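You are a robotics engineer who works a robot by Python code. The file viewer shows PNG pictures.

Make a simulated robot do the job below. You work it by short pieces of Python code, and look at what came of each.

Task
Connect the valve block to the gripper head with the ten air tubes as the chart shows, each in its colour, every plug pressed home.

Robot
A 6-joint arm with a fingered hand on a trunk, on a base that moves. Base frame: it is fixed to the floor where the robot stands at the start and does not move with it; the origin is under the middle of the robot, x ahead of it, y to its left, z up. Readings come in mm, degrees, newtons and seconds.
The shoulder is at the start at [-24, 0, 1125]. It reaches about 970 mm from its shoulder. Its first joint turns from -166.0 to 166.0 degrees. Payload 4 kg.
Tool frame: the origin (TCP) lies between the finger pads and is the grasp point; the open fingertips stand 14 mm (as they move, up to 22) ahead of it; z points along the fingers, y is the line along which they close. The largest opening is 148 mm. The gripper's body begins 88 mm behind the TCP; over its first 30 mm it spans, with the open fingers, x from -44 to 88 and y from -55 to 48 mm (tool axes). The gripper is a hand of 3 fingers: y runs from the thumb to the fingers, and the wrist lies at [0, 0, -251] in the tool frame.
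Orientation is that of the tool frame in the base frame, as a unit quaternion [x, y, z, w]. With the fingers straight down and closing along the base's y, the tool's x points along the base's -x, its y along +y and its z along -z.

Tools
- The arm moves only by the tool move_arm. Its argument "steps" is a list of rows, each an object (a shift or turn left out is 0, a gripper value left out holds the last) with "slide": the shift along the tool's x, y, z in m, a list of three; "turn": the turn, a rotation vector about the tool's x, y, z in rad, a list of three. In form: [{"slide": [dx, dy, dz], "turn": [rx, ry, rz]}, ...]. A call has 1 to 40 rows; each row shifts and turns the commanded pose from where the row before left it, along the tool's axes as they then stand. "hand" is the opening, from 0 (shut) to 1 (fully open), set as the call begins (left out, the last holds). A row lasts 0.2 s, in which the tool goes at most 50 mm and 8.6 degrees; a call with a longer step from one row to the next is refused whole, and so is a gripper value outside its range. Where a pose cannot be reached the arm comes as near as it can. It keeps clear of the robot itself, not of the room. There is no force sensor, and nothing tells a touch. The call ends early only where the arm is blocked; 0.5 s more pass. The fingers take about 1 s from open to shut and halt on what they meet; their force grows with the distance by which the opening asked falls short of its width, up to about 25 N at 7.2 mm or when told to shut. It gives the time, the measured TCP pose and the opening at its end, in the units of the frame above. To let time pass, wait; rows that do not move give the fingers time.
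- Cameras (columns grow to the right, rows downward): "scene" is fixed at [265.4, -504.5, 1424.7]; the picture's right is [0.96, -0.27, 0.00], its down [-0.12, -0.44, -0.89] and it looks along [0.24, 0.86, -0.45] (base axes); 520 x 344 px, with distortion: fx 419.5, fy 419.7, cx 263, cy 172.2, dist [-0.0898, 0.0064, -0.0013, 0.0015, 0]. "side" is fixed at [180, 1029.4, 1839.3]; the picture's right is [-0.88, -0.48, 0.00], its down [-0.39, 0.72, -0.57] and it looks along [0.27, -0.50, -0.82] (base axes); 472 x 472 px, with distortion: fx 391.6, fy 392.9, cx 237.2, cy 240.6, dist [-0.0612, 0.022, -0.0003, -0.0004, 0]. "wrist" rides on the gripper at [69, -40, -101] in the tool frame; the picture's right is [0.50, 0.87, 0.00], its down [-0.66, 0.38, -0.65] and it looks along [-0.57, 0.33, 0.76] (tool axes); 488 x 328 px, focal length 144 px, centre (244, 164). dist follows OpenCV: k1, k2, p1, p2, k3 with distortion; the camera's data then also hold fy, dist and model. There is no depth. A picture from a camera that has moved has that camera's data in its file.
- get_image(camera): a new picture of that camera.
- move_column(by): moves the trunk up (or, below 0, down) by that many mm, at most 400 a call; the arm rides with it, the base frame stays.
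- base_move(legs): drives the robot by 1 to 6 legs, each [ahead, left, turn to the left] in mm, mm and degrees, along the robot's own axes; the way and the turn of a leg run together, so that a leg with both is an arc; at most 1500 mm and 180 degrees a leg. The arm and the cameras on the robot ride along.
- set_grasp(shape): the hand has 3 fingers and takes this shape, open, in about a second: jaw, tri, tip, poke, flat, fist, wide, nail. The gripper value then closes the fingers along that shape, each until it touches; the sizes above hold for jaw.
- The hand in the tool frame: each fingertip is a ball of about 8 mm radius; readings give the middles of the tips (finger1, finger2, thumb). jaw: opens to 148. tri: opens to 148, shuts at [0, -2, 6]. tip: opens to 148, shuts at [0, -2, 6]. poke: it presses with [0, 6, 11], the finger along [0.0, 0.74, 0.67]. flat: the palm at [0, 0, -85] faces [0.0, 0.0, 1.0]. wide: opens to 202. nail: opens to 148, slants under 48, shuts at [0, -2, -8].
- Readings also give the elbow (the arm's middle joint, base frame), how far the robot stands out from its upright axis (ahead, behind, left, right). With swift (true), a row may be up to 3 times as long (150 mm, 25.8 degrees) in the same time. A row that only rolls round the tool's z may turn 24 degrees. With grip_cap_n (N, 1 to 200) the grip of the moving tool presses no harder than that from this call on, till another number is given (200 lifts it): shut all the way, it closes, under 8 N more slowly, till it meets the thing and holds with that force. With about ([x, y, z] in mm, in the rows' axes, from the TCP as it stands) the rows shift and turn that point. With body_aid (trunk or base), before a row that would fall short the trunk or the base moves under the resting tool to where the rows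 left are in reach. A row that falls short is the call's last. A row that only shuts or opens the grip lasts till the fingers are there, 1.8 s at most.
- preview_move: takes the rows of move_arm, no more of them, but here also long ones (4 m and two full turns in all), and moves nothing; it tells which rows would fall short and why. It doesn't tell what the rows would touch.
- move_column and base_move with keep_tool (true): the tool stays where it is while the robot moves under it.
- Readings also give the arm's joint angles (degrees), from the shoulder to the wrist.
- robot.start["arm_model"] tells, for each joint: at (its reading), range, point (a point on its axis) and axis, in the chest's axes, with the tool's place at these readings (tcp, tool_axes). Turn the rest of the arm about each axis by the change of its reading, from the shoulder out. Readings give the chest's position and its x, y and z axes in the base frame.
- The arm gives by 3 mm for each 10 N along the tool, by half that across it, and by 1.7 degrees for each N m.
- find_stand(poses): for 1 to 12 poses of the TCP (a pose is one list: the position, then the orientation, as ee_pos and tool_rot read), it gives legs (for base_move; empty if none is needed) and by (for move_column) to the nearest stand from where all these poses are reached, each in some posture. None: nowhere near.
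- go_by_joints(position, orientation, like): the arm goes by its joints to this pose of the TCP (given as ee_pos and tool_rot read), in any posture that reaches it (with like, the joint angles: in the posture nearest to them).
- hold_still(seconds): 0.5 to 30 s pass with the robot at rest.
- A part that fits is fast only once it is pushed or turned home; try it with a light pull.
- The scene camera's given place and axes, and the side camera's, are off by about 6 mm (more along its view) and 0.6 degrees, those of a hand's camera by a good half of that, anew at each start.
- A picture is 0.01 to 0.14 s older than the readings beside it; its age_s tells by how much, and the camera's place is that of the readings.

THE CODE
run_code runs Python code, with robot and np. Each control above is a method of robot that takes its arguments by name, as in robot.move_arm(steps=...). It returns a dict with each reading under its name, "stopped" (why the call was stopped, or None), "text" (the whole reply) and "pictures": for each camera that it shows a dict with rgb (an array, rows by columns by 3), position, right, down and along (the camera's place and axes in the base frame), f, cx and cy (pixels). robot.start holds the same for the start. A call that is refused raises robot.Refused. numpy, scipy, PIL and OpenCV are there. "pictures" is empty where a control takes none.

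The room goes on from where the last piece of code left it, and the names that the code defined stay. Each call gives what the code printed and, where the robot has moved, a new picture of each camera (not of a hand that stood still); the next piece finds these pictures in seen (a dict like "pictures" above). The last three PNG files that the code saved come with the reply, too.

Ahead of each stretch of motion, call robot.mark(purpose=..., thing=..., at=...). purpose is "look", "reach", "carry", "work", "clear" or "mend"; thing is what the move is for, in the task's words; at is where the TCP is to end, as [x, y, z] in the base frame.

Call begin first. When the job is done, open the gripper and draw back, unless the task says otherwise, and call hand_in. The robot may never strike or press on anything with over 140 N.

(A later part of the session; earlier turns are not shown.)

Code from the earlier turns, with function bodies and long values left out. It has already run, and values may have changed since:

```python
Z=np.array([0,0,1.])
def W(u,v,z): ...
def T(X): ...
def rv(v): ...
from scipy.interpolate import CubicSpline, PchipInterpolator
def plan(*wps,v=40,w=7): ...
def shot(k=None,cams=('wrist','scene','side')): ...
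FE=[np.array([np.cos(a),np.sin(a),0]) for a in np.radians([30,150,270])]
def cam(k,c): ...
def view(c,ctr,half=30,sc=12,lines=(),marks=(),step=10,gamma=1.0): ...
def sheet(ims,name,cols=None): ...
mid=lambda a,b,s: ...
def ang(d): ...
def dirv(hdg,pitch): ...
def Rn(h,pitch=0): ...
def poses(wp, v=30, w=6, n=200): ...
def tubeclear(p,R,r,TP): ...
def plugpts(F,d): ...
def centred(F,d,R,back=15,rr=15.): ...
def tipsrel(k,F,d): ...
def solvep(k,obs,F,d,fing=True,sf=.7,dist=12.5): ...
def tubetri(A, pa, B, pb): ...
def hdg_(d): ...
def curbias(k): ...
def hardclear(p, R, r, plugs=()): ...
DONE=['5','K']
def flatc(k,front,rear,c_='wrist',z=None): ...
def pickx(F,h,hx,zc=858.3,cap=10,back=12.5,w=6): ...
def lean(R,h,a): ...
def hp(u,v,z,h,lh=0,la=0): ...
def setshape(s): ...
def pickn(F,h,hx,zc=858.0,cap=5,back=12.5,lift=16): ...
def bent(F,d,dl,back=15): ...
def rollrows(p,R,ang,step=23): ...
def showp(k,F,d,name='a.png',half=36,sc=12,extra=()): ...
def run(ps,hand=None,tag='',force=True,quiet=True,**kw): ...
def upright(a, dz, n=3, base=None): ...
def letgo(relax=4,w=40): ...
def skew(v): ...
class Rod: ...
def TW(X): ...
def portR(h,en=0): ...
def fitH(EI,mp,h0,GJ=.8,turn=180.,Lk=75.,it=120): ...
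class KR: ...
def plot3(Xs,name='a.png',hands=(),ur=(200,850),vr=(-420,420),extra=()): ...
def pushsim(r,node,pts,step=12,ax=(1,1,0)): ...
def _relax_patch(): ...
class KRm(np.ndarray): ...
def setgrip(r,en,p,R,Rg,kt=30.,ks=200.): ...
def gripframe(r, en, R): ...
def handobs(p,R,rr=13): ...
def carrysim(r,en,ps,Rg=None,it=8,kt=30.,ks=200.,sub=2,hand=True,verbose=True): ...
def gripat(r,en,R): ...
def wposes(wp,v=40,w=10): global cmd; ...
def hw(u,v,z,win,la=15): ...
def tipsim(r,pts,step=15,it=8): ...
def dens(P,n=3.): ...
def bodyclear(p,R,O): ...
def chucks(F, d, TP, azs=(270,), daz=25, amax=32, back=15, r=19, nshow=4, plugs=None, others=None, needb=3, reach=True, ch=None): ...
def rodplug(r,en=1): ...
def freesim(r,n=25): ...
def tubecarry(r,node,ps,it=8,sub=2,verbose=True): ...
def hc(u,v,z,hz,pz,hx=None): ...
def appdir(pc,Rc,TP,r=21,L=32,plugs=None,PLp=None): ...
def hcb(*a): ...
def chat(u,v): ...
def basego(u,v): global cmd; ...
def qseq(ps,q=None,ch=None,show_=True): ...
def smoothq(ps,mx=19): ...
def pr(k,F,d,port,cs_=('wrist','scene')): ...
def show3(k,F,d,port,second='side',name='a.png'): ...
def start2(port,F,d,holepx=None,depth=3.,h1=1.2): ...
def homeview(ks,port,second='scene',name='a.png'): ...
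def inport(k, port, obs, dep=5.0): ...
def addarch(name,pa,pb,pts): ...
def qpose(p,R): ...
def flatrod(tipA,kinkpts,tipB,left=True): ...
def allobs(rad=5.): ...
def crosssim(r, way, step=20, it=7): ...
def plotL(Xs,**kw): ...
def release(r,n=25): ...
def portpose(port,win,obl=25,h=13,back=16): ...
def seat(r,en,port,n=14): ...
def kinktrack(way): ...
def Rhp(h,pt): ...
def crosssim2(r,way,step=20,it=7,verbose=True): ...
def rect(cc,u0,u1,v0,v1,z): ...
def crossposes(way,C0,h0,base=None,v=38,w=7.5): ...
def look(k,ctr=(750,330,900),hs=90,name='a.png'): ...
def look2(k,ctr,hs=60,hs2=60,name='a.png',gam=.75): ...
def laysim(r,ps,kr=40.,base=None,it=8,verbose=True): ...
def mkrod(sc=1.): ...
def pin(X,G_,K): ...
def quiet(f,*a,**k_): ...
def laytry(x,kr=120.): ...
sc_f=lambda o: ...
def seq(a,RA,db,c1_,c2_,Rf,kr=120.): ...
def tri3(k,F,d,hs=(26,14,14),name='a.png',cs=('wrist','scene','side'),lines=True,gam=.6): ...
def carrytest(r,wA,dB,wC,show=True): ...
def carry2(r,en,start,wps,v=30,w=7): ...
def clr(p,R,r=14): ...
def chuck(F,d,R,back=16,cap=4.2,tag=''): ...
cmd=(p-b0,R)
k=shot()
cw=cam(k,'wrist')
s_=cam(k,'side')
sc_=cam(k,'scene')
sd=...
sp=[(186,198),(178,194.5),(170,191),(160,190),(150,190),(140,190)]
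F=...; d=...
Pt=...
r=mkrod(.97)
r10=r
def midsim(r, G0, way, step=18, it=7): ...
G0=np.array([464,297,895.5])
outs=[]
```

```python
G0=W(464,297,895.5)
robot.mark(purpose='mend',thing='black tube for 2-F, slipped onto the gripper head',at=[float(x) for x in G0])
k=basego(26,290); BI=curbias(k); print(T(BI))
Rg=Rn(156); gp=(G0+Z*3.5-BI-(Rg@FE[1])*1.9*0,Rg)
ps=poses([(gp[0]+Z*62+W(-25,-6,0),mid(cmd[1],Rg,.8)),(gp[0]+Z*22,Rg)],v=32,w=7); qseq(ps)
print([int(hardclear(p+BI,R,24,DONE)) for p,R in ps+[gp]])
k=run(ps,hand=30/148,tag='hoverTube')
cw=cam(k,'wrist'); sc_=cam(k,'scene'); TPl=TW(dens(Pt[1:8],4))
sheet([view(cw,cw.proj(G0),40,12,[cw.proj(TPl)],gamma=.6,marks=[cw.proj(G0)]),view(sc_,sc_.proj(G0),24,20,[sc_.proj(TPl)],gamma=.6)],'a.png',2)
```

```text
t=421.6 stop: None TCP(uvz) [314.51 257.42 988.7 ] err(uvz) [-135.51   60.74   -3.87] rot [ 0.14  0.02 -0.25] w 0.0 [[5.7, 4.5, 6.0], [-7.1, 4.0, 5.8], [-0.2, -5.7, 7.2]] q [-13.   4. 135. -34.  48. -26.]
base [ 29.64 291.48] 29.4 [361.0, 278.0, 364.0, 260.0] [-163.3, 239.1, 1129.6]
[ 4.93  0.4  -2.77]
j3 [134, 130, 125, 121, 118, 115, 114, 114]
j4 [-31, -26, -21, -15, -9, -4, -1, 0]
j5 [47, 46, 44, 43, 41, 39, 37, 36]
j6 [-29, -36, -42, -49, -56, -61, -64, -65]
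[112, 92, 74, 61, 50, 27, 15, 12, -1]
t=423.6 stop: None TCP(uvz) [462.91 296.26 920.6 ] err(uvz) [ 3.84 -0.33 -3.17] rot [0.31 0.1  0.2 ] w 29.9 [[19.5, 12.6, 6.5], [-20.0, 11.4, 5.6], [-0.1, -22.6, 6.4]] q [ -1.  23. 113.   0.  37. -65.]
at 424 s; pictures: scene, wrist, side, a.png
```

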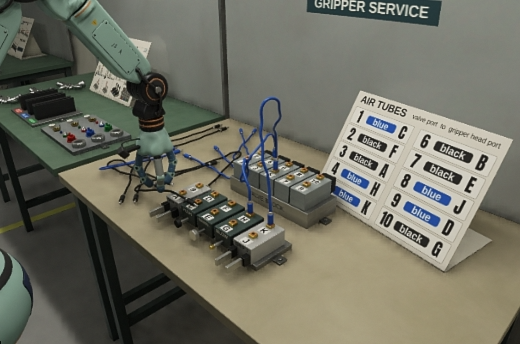

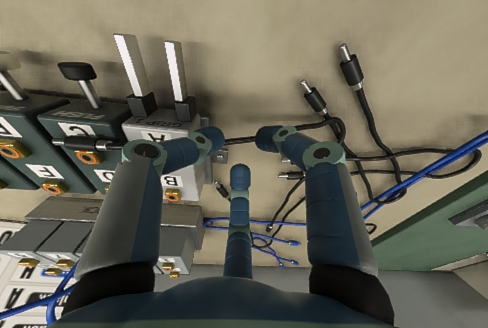

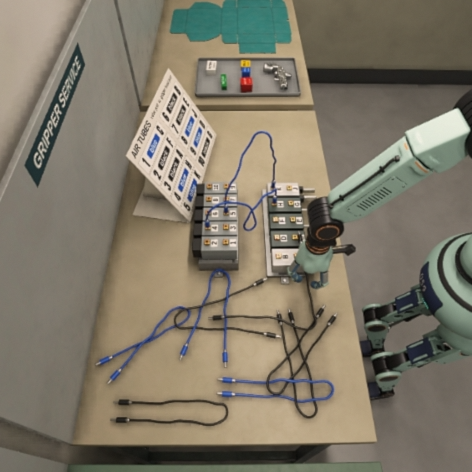

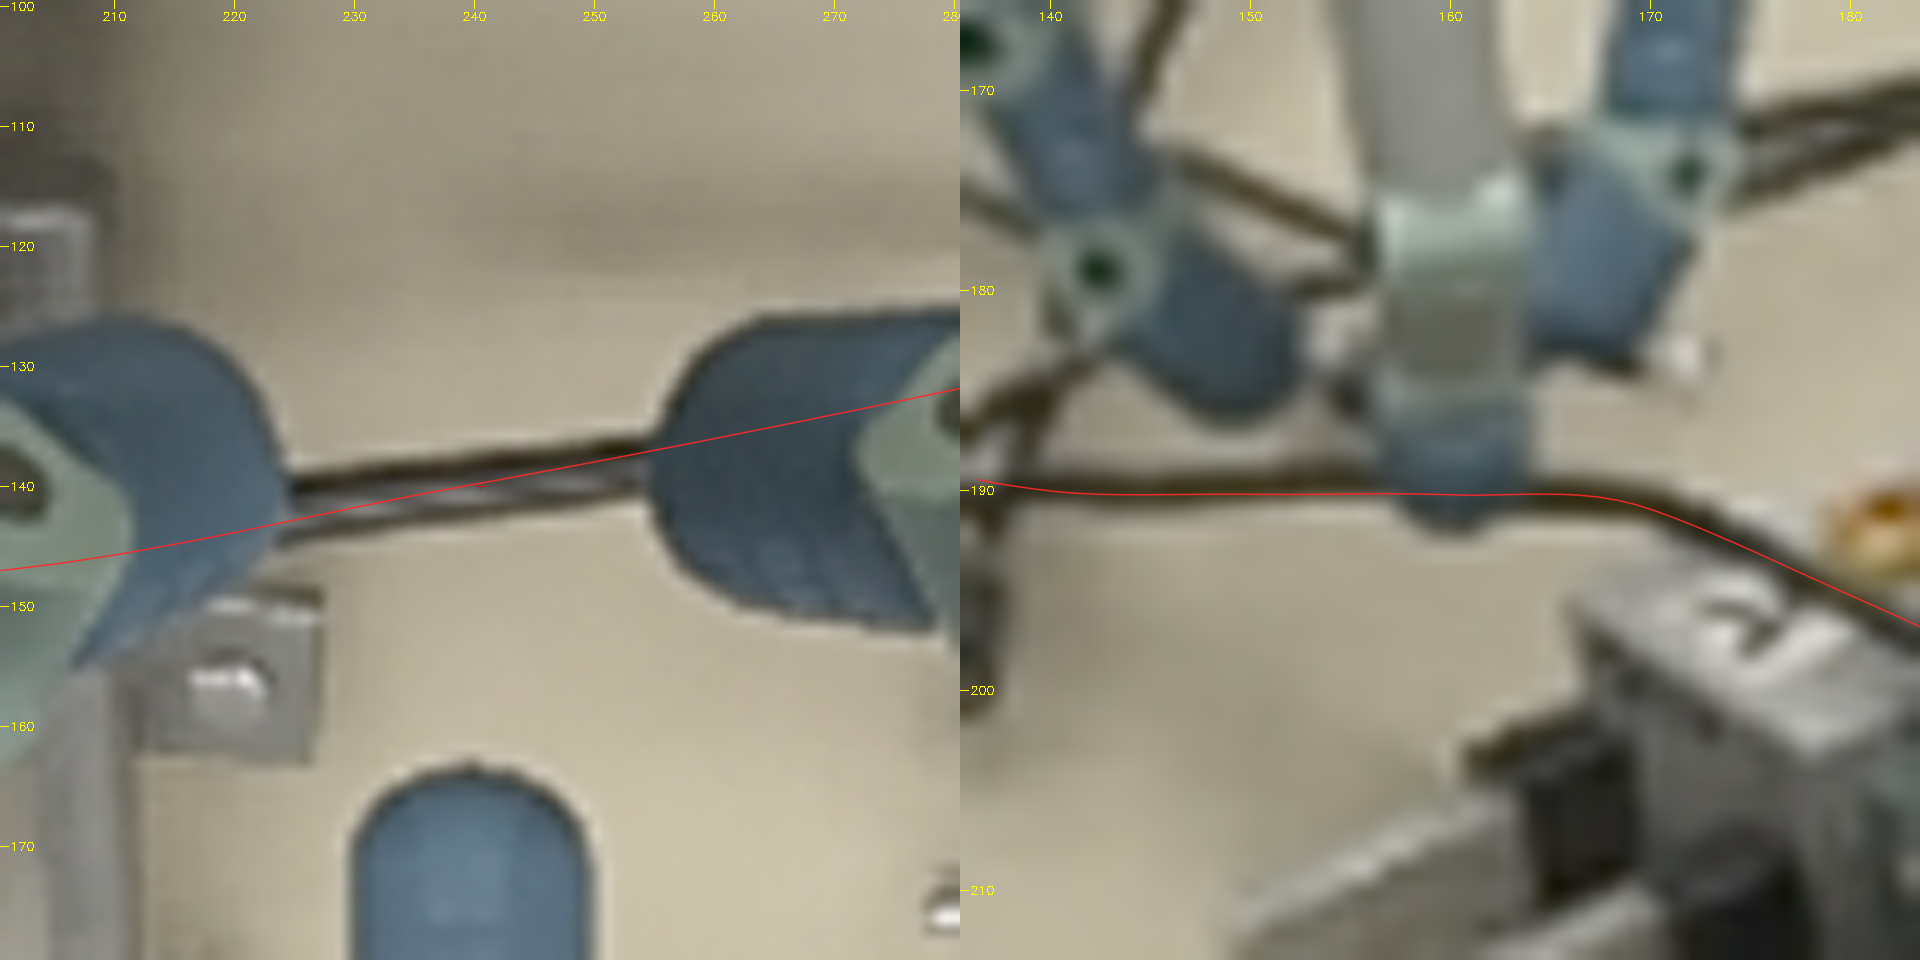

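```python
BI=curbias(k); G0=W(464.5,303,894.3)
gp=(G0+Z*3.5-BI+(Rg@FE[1])*(-1.0),Rg)
k=run(plan(gp,v=10),tag='downTube')
k=run([cmd]*3,hand=0,tag='shutTube',grip_cap_n=4)
cw=cam(k,'wrist'); sc_=cam(k,'scene')
sheet([view(cw,cw.proj(G0),40,12,gamma=.6),view(sc_,sc_.proj(G0),24,20,gamma=.6)],'a.png',2)
```

```text
t=424.9 stop: None TCP(uvz) [463.38 304.25 896.3 ] err(uvz) [ 4.68  1.26 -3.94] rot [ 0.26 -0.    0.2 ] w 29.9 [[19.5, 12.6, 6.5], [-20.0, 11.4, 5.6], [-0.1, -22.6, 6.4]] q [ -2.  26. 113.   0.  33. -64.]
t=426.5 stop: None TCP(uvz) [463.33 304.17 896.5 ] err(uvz) [ 4.63  1.18 -3.74] rot [ 0.26 -0.    0.2 ] w 0.0 [[11.1, 5.1, 7.7], [-8.0, 5.9, 6.6], [0.0, -7.1, 6.5]] q [ -2.  26. 113.   0.  33. -64.]
at 427 s; pictures: scene, wrist, side, a.png
```

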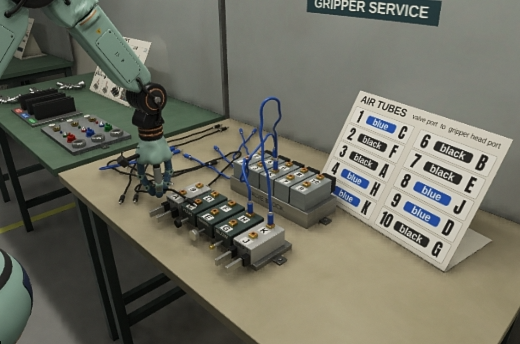

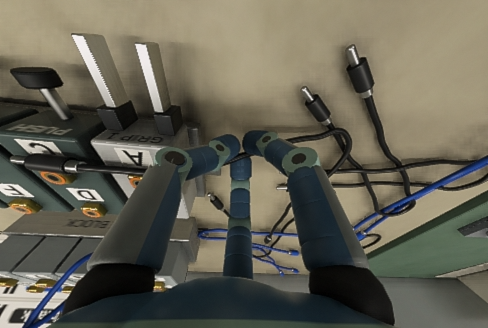

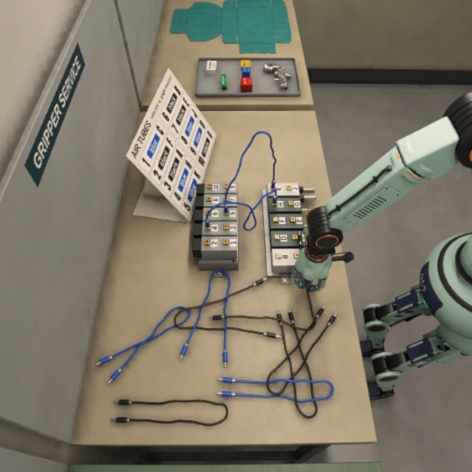

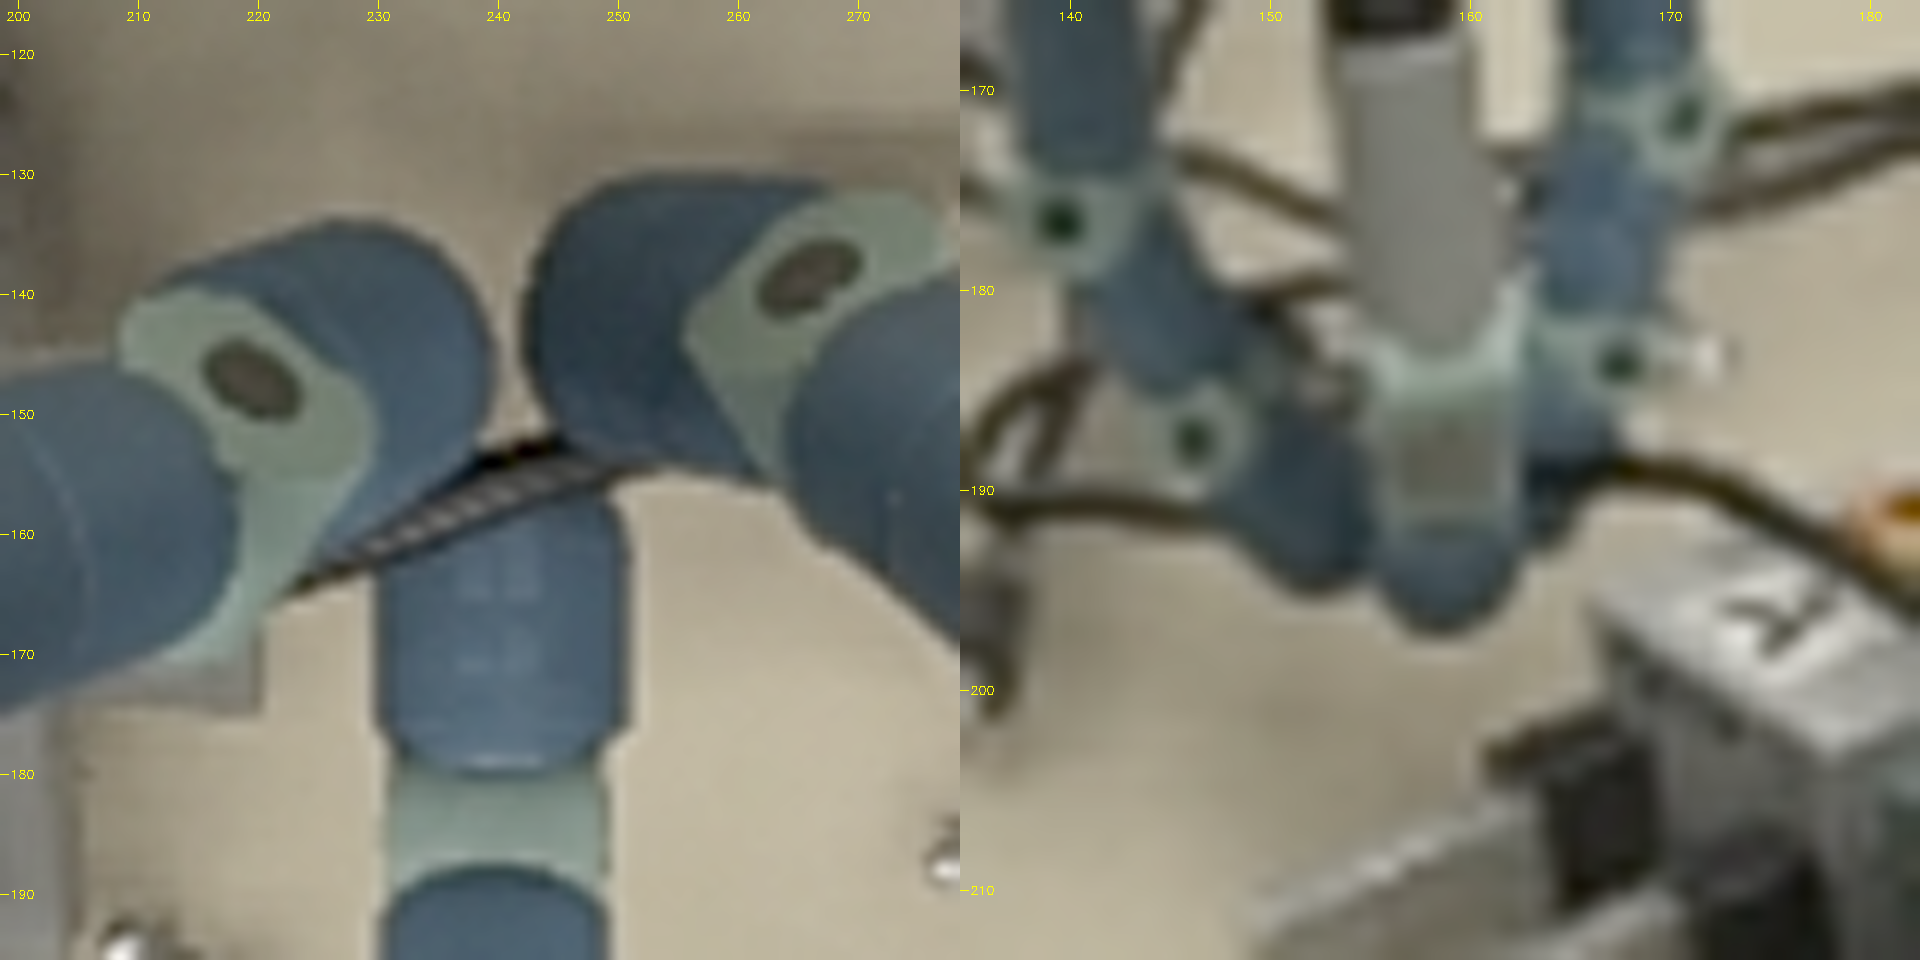

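```python
wp=[(W(463,308,960)-BI,Rn(152)),(W(430,345,975)-BI,Rn(125)),(W(378,392,915)-BI,Rn(95)),(W(374,394,888)-BI,Rn(93))]
ps=poses(wp,v=24,w=6); qseq(ps)
k=run(ps,tag='swingTube'); look2(k,(380,380,860),70,64)
```

```text
j3 [114, 114, 113, 113, 114, 115, 117, 118, 119, 121, 123, 125, 127, 128, 129, 129]
j4 [0, 0, 0, -1, -1, -1, -1, -2, -2, -2, -3, -3, -4, -5, -5, -5]
j5 [34, 38, 41, 42, 42, 42, 42, 41, 41, 39, 37, 34, 31, 27, 25, 24]
j6 [-64, -63, -61, -54, -47, -41, -34, -27, -19, -12, -4, 3, 11, 16, 18, 18]
t=430.0 stop: None TCP(uvz) [374.32 396.89 887.8 ] err(uvz) [ 5.13  2.8  -2.64] rot [ 0.08 -0.35  0.21] w 0.0 [[10.8, 3.6, 8.3], [-8.0, 5.9, 6.6], [0.0, -7.1, 6.5]] q [-16.  20. 128.  -5.  24.  18.]
at 430 s; pictures: scene, wrist, side, a.png
```

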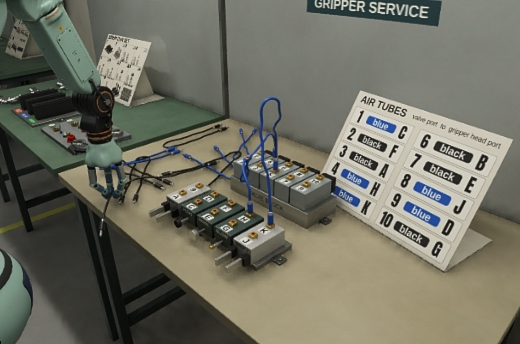

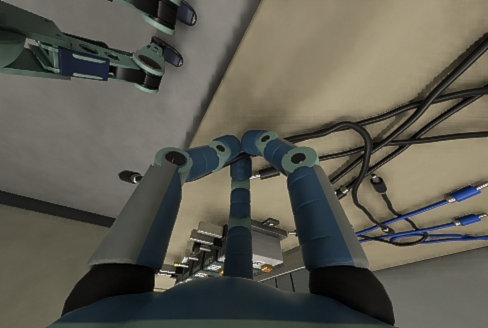

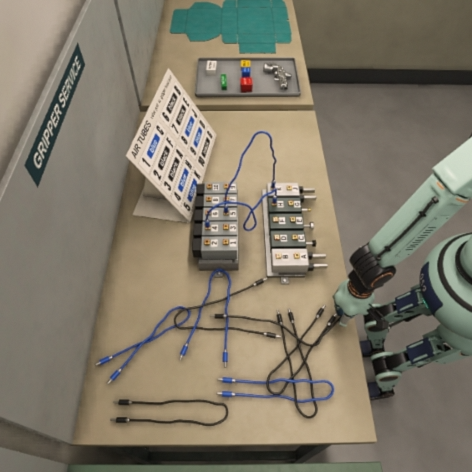

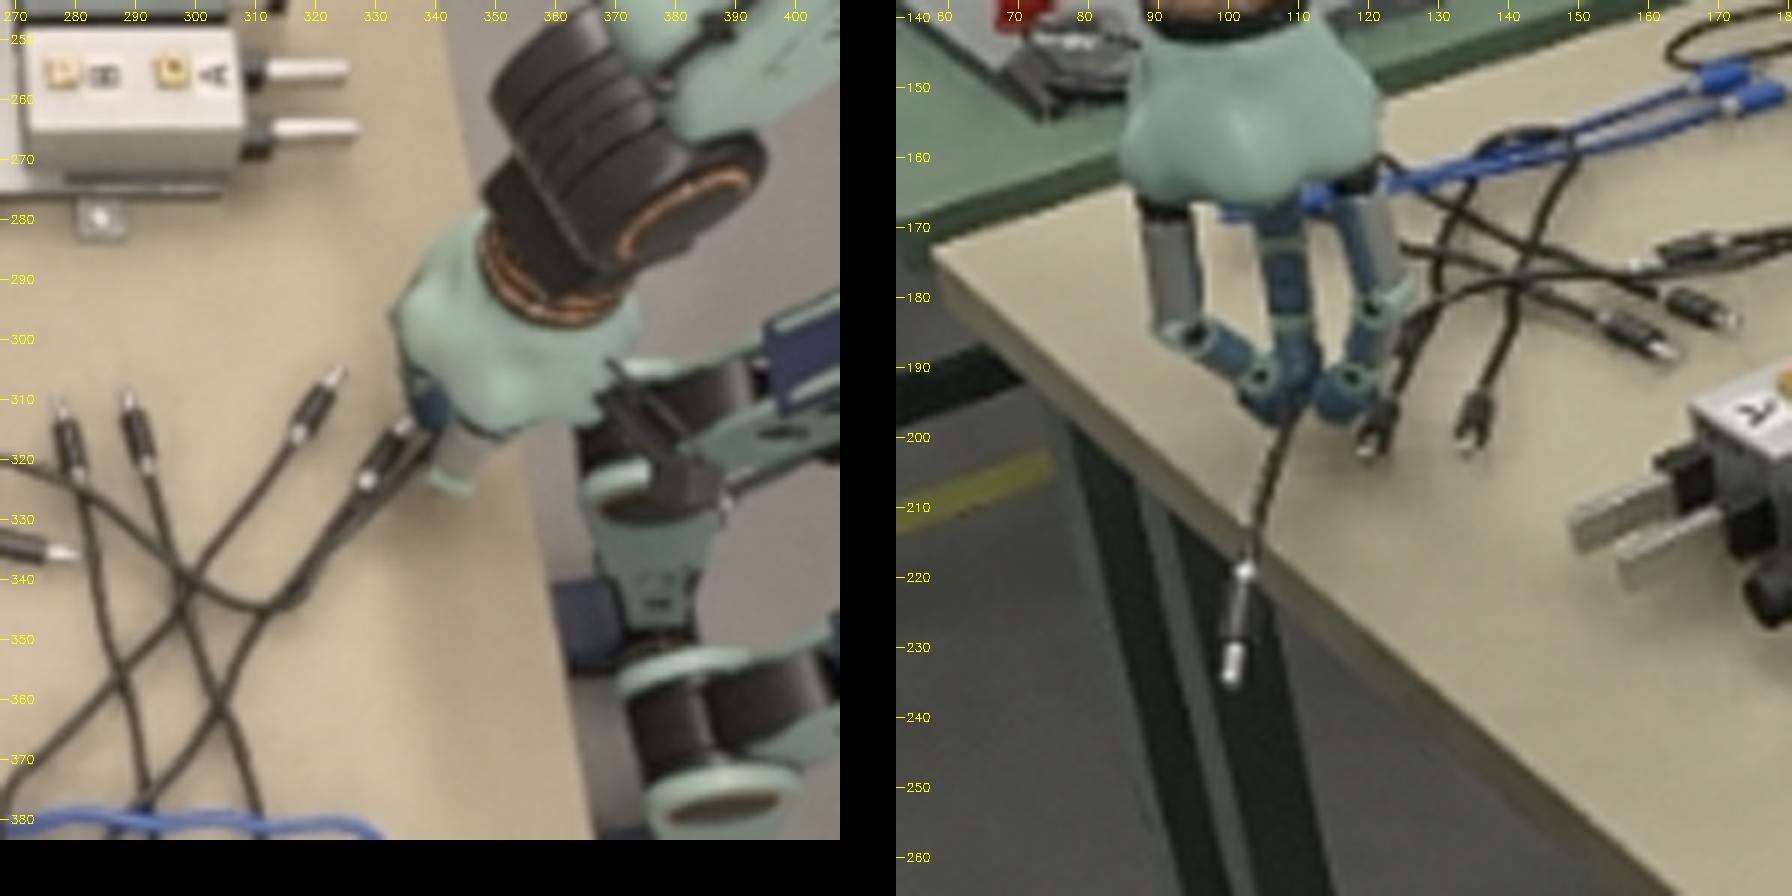

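```python
cw=cam(k,'wrist'); sheet([view(cw,(132,177),20,20,gamma=.6,step=5)],'a.png')
F,d=solvep(k,[('wrist','tip',(119.5,174.5)),('wrist','rear',(138,178.5)),('scene','tip',(100.3,235.3)),('scene','front',(101,229.5)),('scene','fer',(102.5,219))],W(290,315,845),dirv(225,-25),fing=False)
print(T(F),hdg_(d),np.degrees(np.arcsin(d[2])))
```

```text
res [ 0.8 -0.9 -2.4 -0.8 -0.4 -2.6  0.8 -0.3  2.5  1.9]
[287.2  281.97 864.21] 228.83597338193474 -23.922624015772136
at 430 s; pictures: a.png
```

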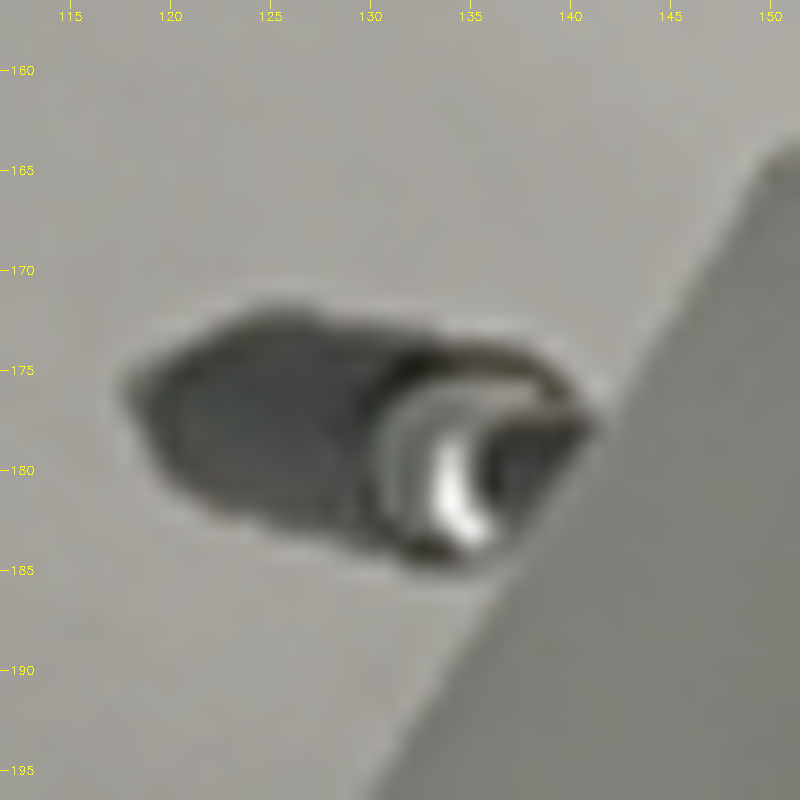

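```python
ps=poses([(W(362,396,880)-BI,Rn(74))],v=14,w=6)
k=run(ps,tag='swingTube2'); look2(k,(360,370,860),60,50,'b.png')
robot.mark(purpose='clear',thing='black tube for 2-F',at=[float(x) for x in cmd[0]+Z*50])
p,R=cmd
k=run([cmd]*2+plan((p+Z*45,R),v=25),hand=40/148,tag='openTube'); k=shot(); look2(k,(360,370,860),60,50)
```

```text
t=431.9 stop: None TCP(uvz) [362.49 396.65 880.1 ] err(uvz) [ 5.3   0.55 -2.34] rot [-0.02 -0.26  0.1 ] w 0.0 [[10.8, 3.6, 8.3], [-8.0, 5.9, 6.6], [0.0, -7.1, 6.5]] q [-17.  21. 130.  -6.  22.  39.]
t=434.0 stop: None TCP(uvz) [364.43 396.02 925.  ] err(uvz) [ 7.24 -0.08 -2.44] rot [ 0.04 -0.11  0.19] w 40.8 [[23.8, 13.8, 4.8], [-24.6, 13.6, 6.3], [0.8, -27.3, 6.3]] q [-17.  14. 129.  -5.  29.  37.]
at 434 s; pictures: scene, wrist, side, b.png, a.png
```

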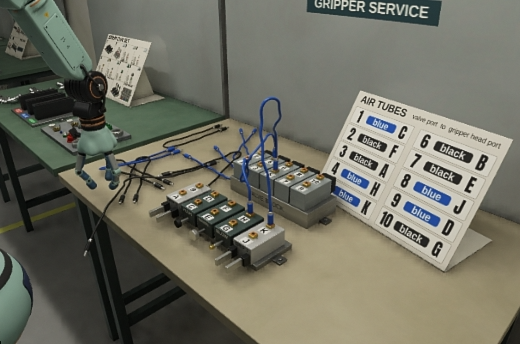

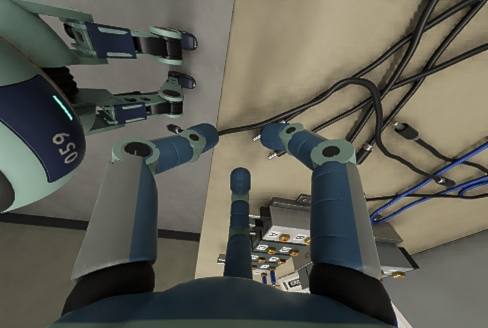

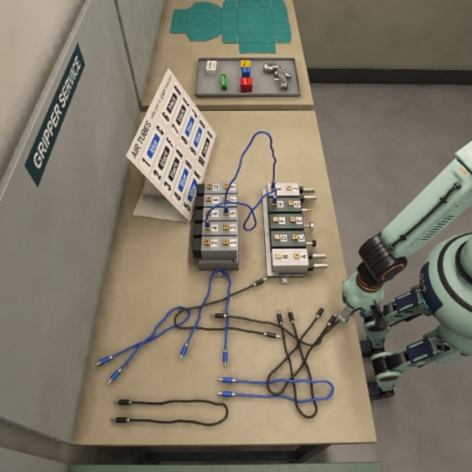

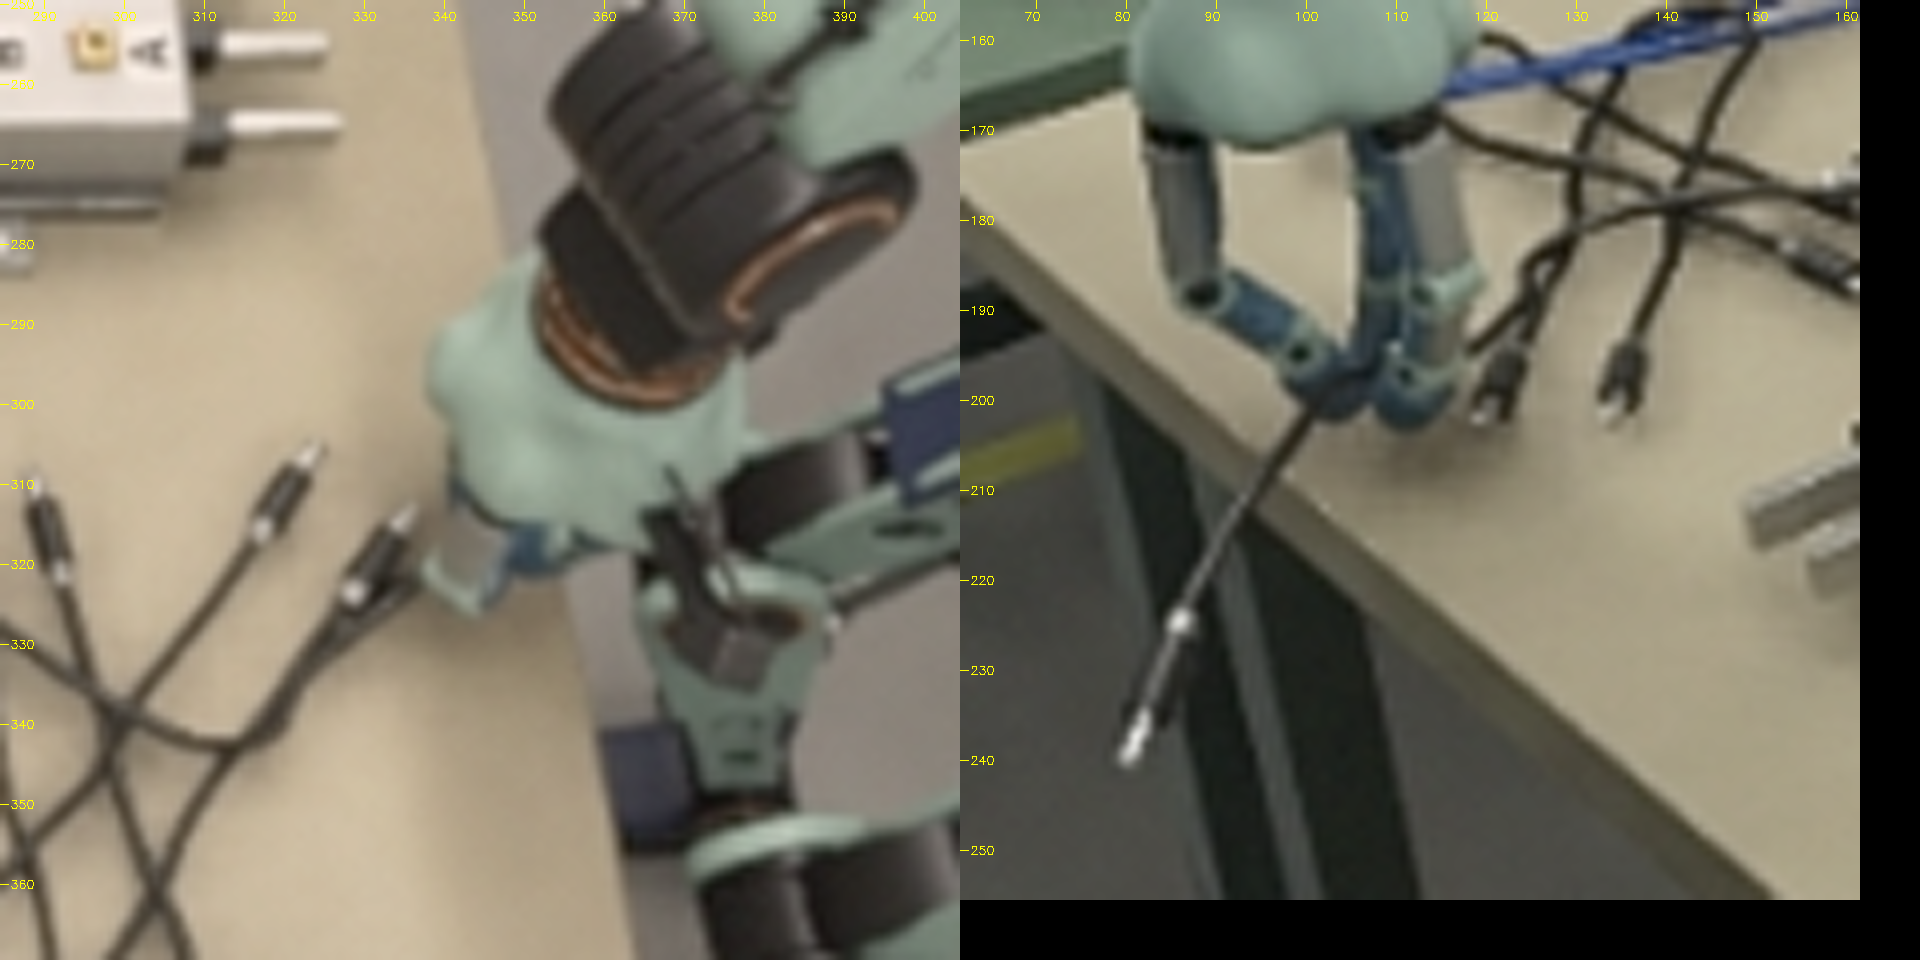

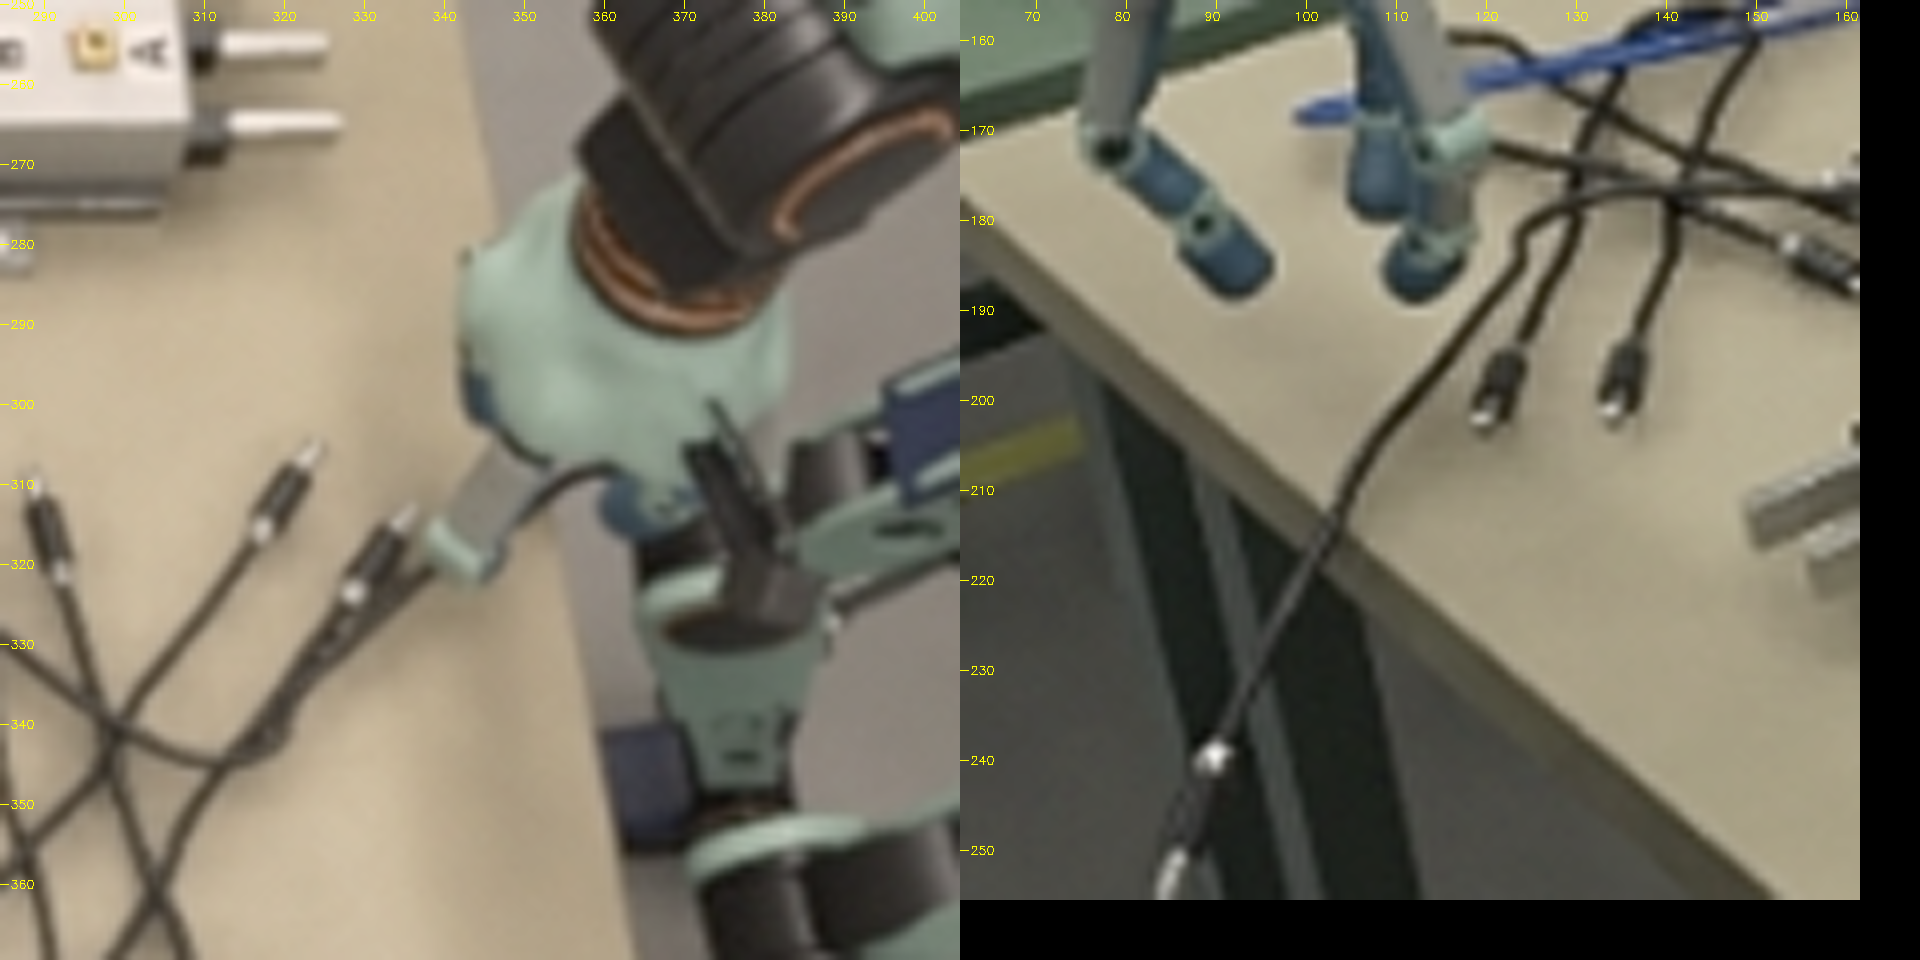

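```python
F,d=solvep(k,[('wrist','tip',(166,126)),('wrist','rear',(181,131)),('scene','tip',(84.5,255)),('scene','front',(86,250)),('scene','fer',(90,239.5))],W(265,315,805),dirv(212,-38),fing=False)
print(T(F),hdg_(d),np.degrees(np.arcsin(d[2]))); tri3(k,F,d,hs=(20,14),cs=('wrist','scene'))
```

```text
res [ 0.3  0.1 -5.6 -2.6 -1.1  0.2  2.1 -0.7  4.8 -0.2]
[256.25 328.24 795.08] 203.75388485751895 -36.52097888387926
wrist {'tip': (166.2, 126.1), 'front': (170.3, 127.3), 'rear': (178.2, 129.7), 'end': (180.6, 130.5)}
scene {'tip': (84.2, 255.1), 'front': (86.6, 249.8), 'rear': (90.8, 240.7), 'end': (92.0, 238.2)}
at 434 s; pictures: a.png
```

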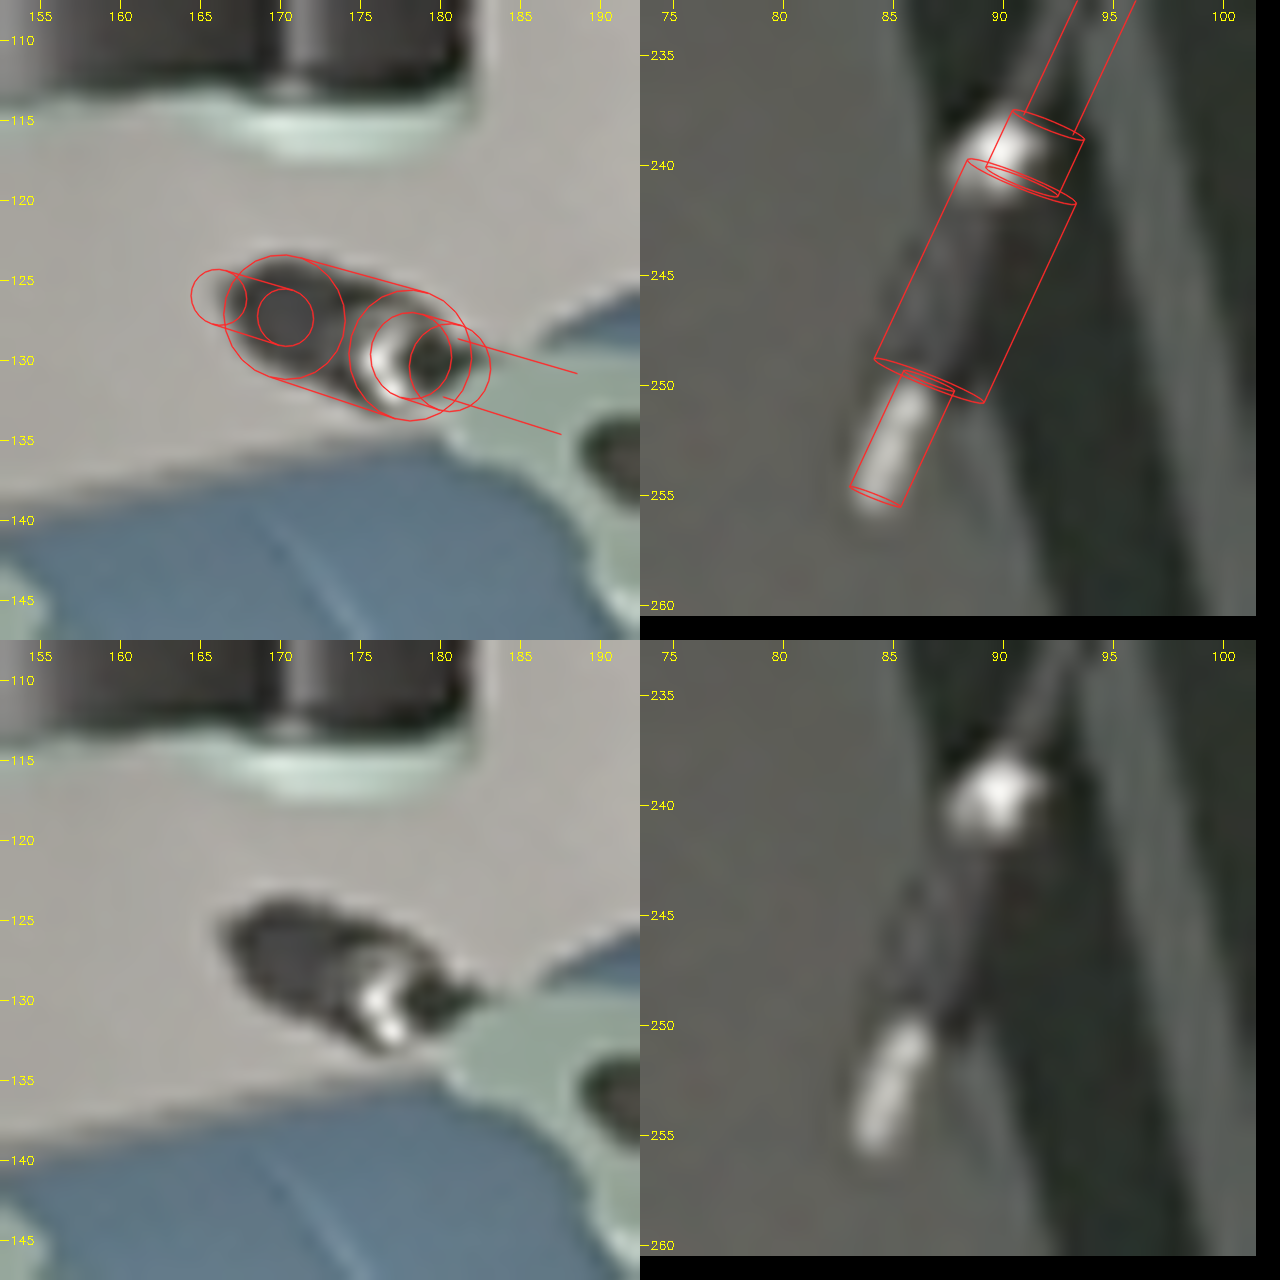

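```python
F,d=solvep(k,[('wrist','front',(171,127.3)),('wrist','rear',(177,129.5)),('wrist','end',(179,130)),('scene','tip',(84.2,255.5)),('scene','front',(86.2,250)),('scene','fer',(90.2,239.5))],F,d,fing=False)
print(T(F),hdg_(d),np.degrees(np.arcsin(d[2]))); kp=k
Pt=np.array([T(F+14*d),T(F-31*d),[310,352,842],[338,368,854],[380,398,864],[425,432,872],[442,460,872],[465,468,868],[495,452,866],[540,422,864],[600,400,858],[650,388,858],[696,383,860],[715,380,860]])
TP=TW(dens(Pt[1:7],4)); o=chucks(F,d,TP,azs=(270,),amax=32,nshow=8)
```

```text
res [-1.7 -0.7 -0.3 -0.4 -0.2  0.1  0.6 -0.1  0.8  0.2  1.  -0.3]
[255.71 328.45 794.4 ] 206.58596539617082 -40.4570261892725
obl hz pz hx | hard tube body arch | az  q
[ 20 225 -57  90   9   7   7 336 269] [-21.  40. 124. -23.  42.  43.]
[ 20 217 -59  91  10   8   8 317 257] [-18.  38. 125. -18.  40.  35.]
[ 20 217 -59 103   3   8   8 317 269] [-18.  38. 125. -18.  40.  23.]
[ 20 225 -57 102   5   7   7 336 281] [-21.  40. 124. -23.  43.  31.]
[ 20 207 -60  92   8   8   8 296 245] [-15.  38. 125. -12.  39.  25.]
[ 20 230 -53  89   7   6   6 343 281] [-24.  42. 122. -25.  47.  50.]
[ 20 225 -57  78   3   7   7 336 257] [-21.  40. 124. -23.  42.  55.]
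[ 24 230 -59  91  15  10  13 343 269] [-22.  38. 127. -27.  38.  48.]
at 434 s; pictures: none, as the robot has not moved
```

```python
Rc=o[7][-1]; pc=centred(F,d,Rc,back=14); BI=curbias(k)
hov=(pc-BI-Rc[:,2]*14,Rc); pre=(pc-BI-Rc[:,2]*55,Rc)
ps=smoothq(poses([(W(325,378,905),mid(cmd[1],Rc,.65)),pre,hov],v=30,w=8)); qseq(ps)
print(len(ps),[int(min(tubeclear(p+BI,R,28,TP),tubeclear(p+BI,R,28,plugpts(F,d))-3.5)) for p,R in ps],[int(hardclear(p+BI,R,28)) for p,R in ps])
robot.mark(purpose='reach',thing='plug of the black tube for port F',at=[float(x) for x in pc])
k=run(ps,hand=40/148,tag='hoverChuck'); print(T(curbias(k))); tri3(k,F,d,hs=(26,14),cs=('wrist','scene'))
```

```text
j3 [129, 126, 124, 124, 124, 125, 127, 128, 128]
j4 [-7, -10, -13, -16, -19, -21, -23, -25, -26]
j5 [32, 38, 43, 47, 49, 48, 43, 41, 40]
j6 [38, 39, 40, 41, 42, 43, 45, 47, 47]
9 [39, 34, 28, 21, 18, 16, 11, 10, 10] [56, 48, 38, 23, 12, 11, 11, 13, 13]
t=436.3 stop: None TCP(uvz) [269.02 340.85 821.7 ] err(uvz) [ 4.21  0.33 -2.07] rot [-0.06  0.09 -0.33] w 40.9 [[23.8, 13.8, 4.8], [-24.6, 13.6, 6.3], [0.8, -27.3, 6.3]] q [-23.  36. 127. -25.  40.  47.]
[ 4.65  0.07 -2.55]
wrist {'tip': (233.2, 126.3), 'front': (237.6, 134.8), 'rear': (246.4, 151.8), 'end': (249.3, 157.4)}
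scene {'tip': (84.4, 255.5), 'front': (86.4, 250.1), 'rear': (90.0, 240.7), 'end': (91.0, 238.1)}
at 436 s; pictures: scene, wrist, side, a.png
```

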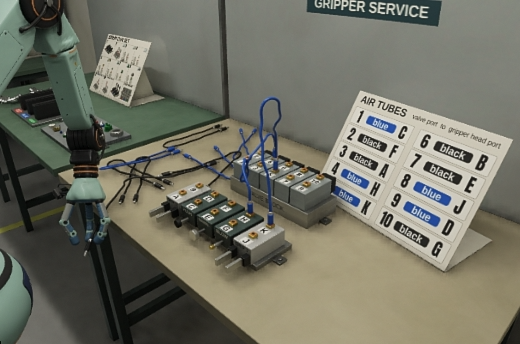

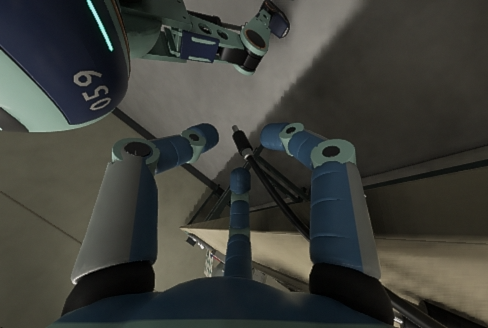

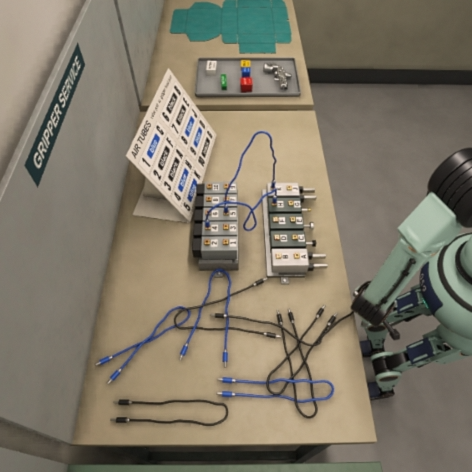

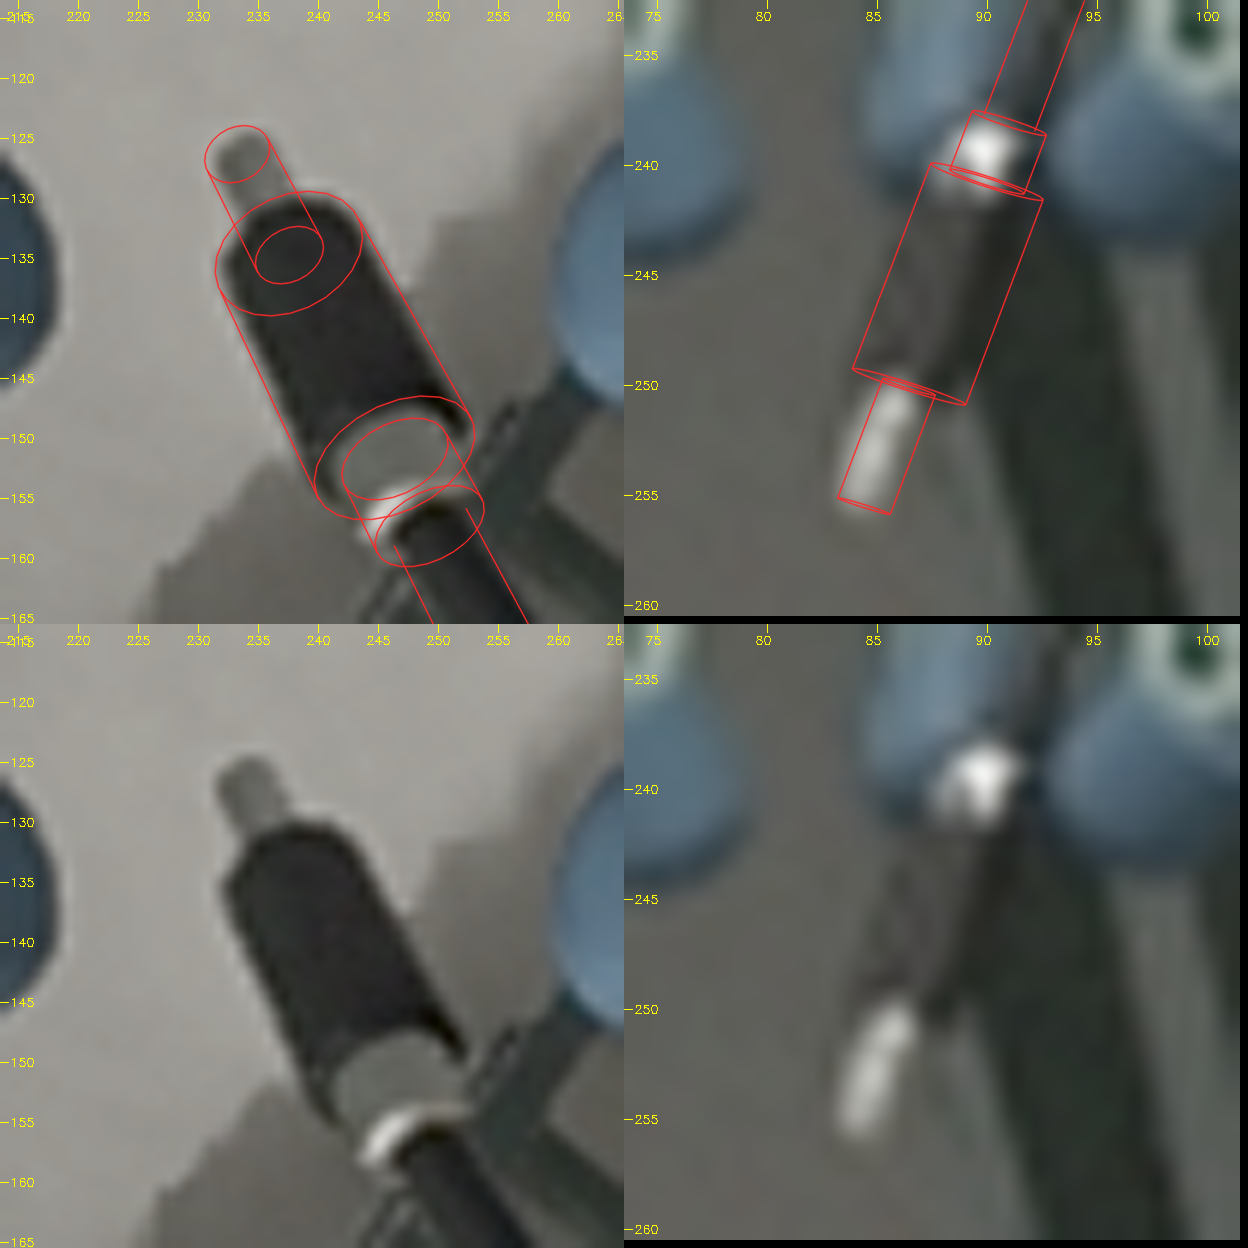

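```python
BI=curbias(k)
def chuck(F,d,R,back=15,cap=5,w=8,tag=''):
    pc=centred(F,d,R,back=back); print('obl %.0f'%np.degrees(np.arccos(d@R[:,2])),'move',T(pc-BI-cmd[0]).round(1))
    k=run(plan((pc-BI,R),v=9),tag='onto'+tag); tipsrel(k,F,d)
    k=run([cmd]*3,hand=w/148,tag='chuck'+tag,grip_cap_n=cap); tipsrel(k,F,d); return k
k=chuck(F,d,Rc,tag='F'); tri3(k,F,d,hs=(26,14),cs=('wrist','scene'))
```

```text
obl 24 move [ -2.1  -4.5 -11.5]
t=437.0 stop: None TCP(uvz) [267.95 335.26 810.5 ] err(uvz) [ 5.22 -0.73 -1.78] rot [-0.06  0.09 -0.33] w 40.8 [[23.8, 13.8, 4.8], [-24.6, 13.6, 6.3], [0.8, -27.3, 6.3]] q [-22.  38. 127. -27.  39.  48.]
tips: dist to axis [25.5 28.7 25. ] along [-22.1 -20.2  -3.9]
t=438.3 stop: None TCP(uvz) [267.82 335.45 810.7 ] err(uvz) [ 5.1  -0.55 -1.58] rot [ 0.02 -0.01 -0.26] w 12.3 [[11.9, 7.3, 4.7], [-11.1, 5.7, 5.2], [-0.3, -12.3, 5.3]] q [-22.  38. 127. -27.  39.  48.]
tips: dist to axis [12.2 13.1 11.9] along [-19.5 -18.2 -10.9]
wrist {'tip': (230.6, 130.2), 'front': (235.1, 139.5), 'rear': (244.4, 158.6), 'end': (247.5, 164.9)}
scene {'tip': (84.4, 255.5), 'front': (86.4, 250.1), 'rear': (90.0, 240.7), 'end': (91.0, 238.1)}
at 438 s; pictures: scene, wrist, side, a.png
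```

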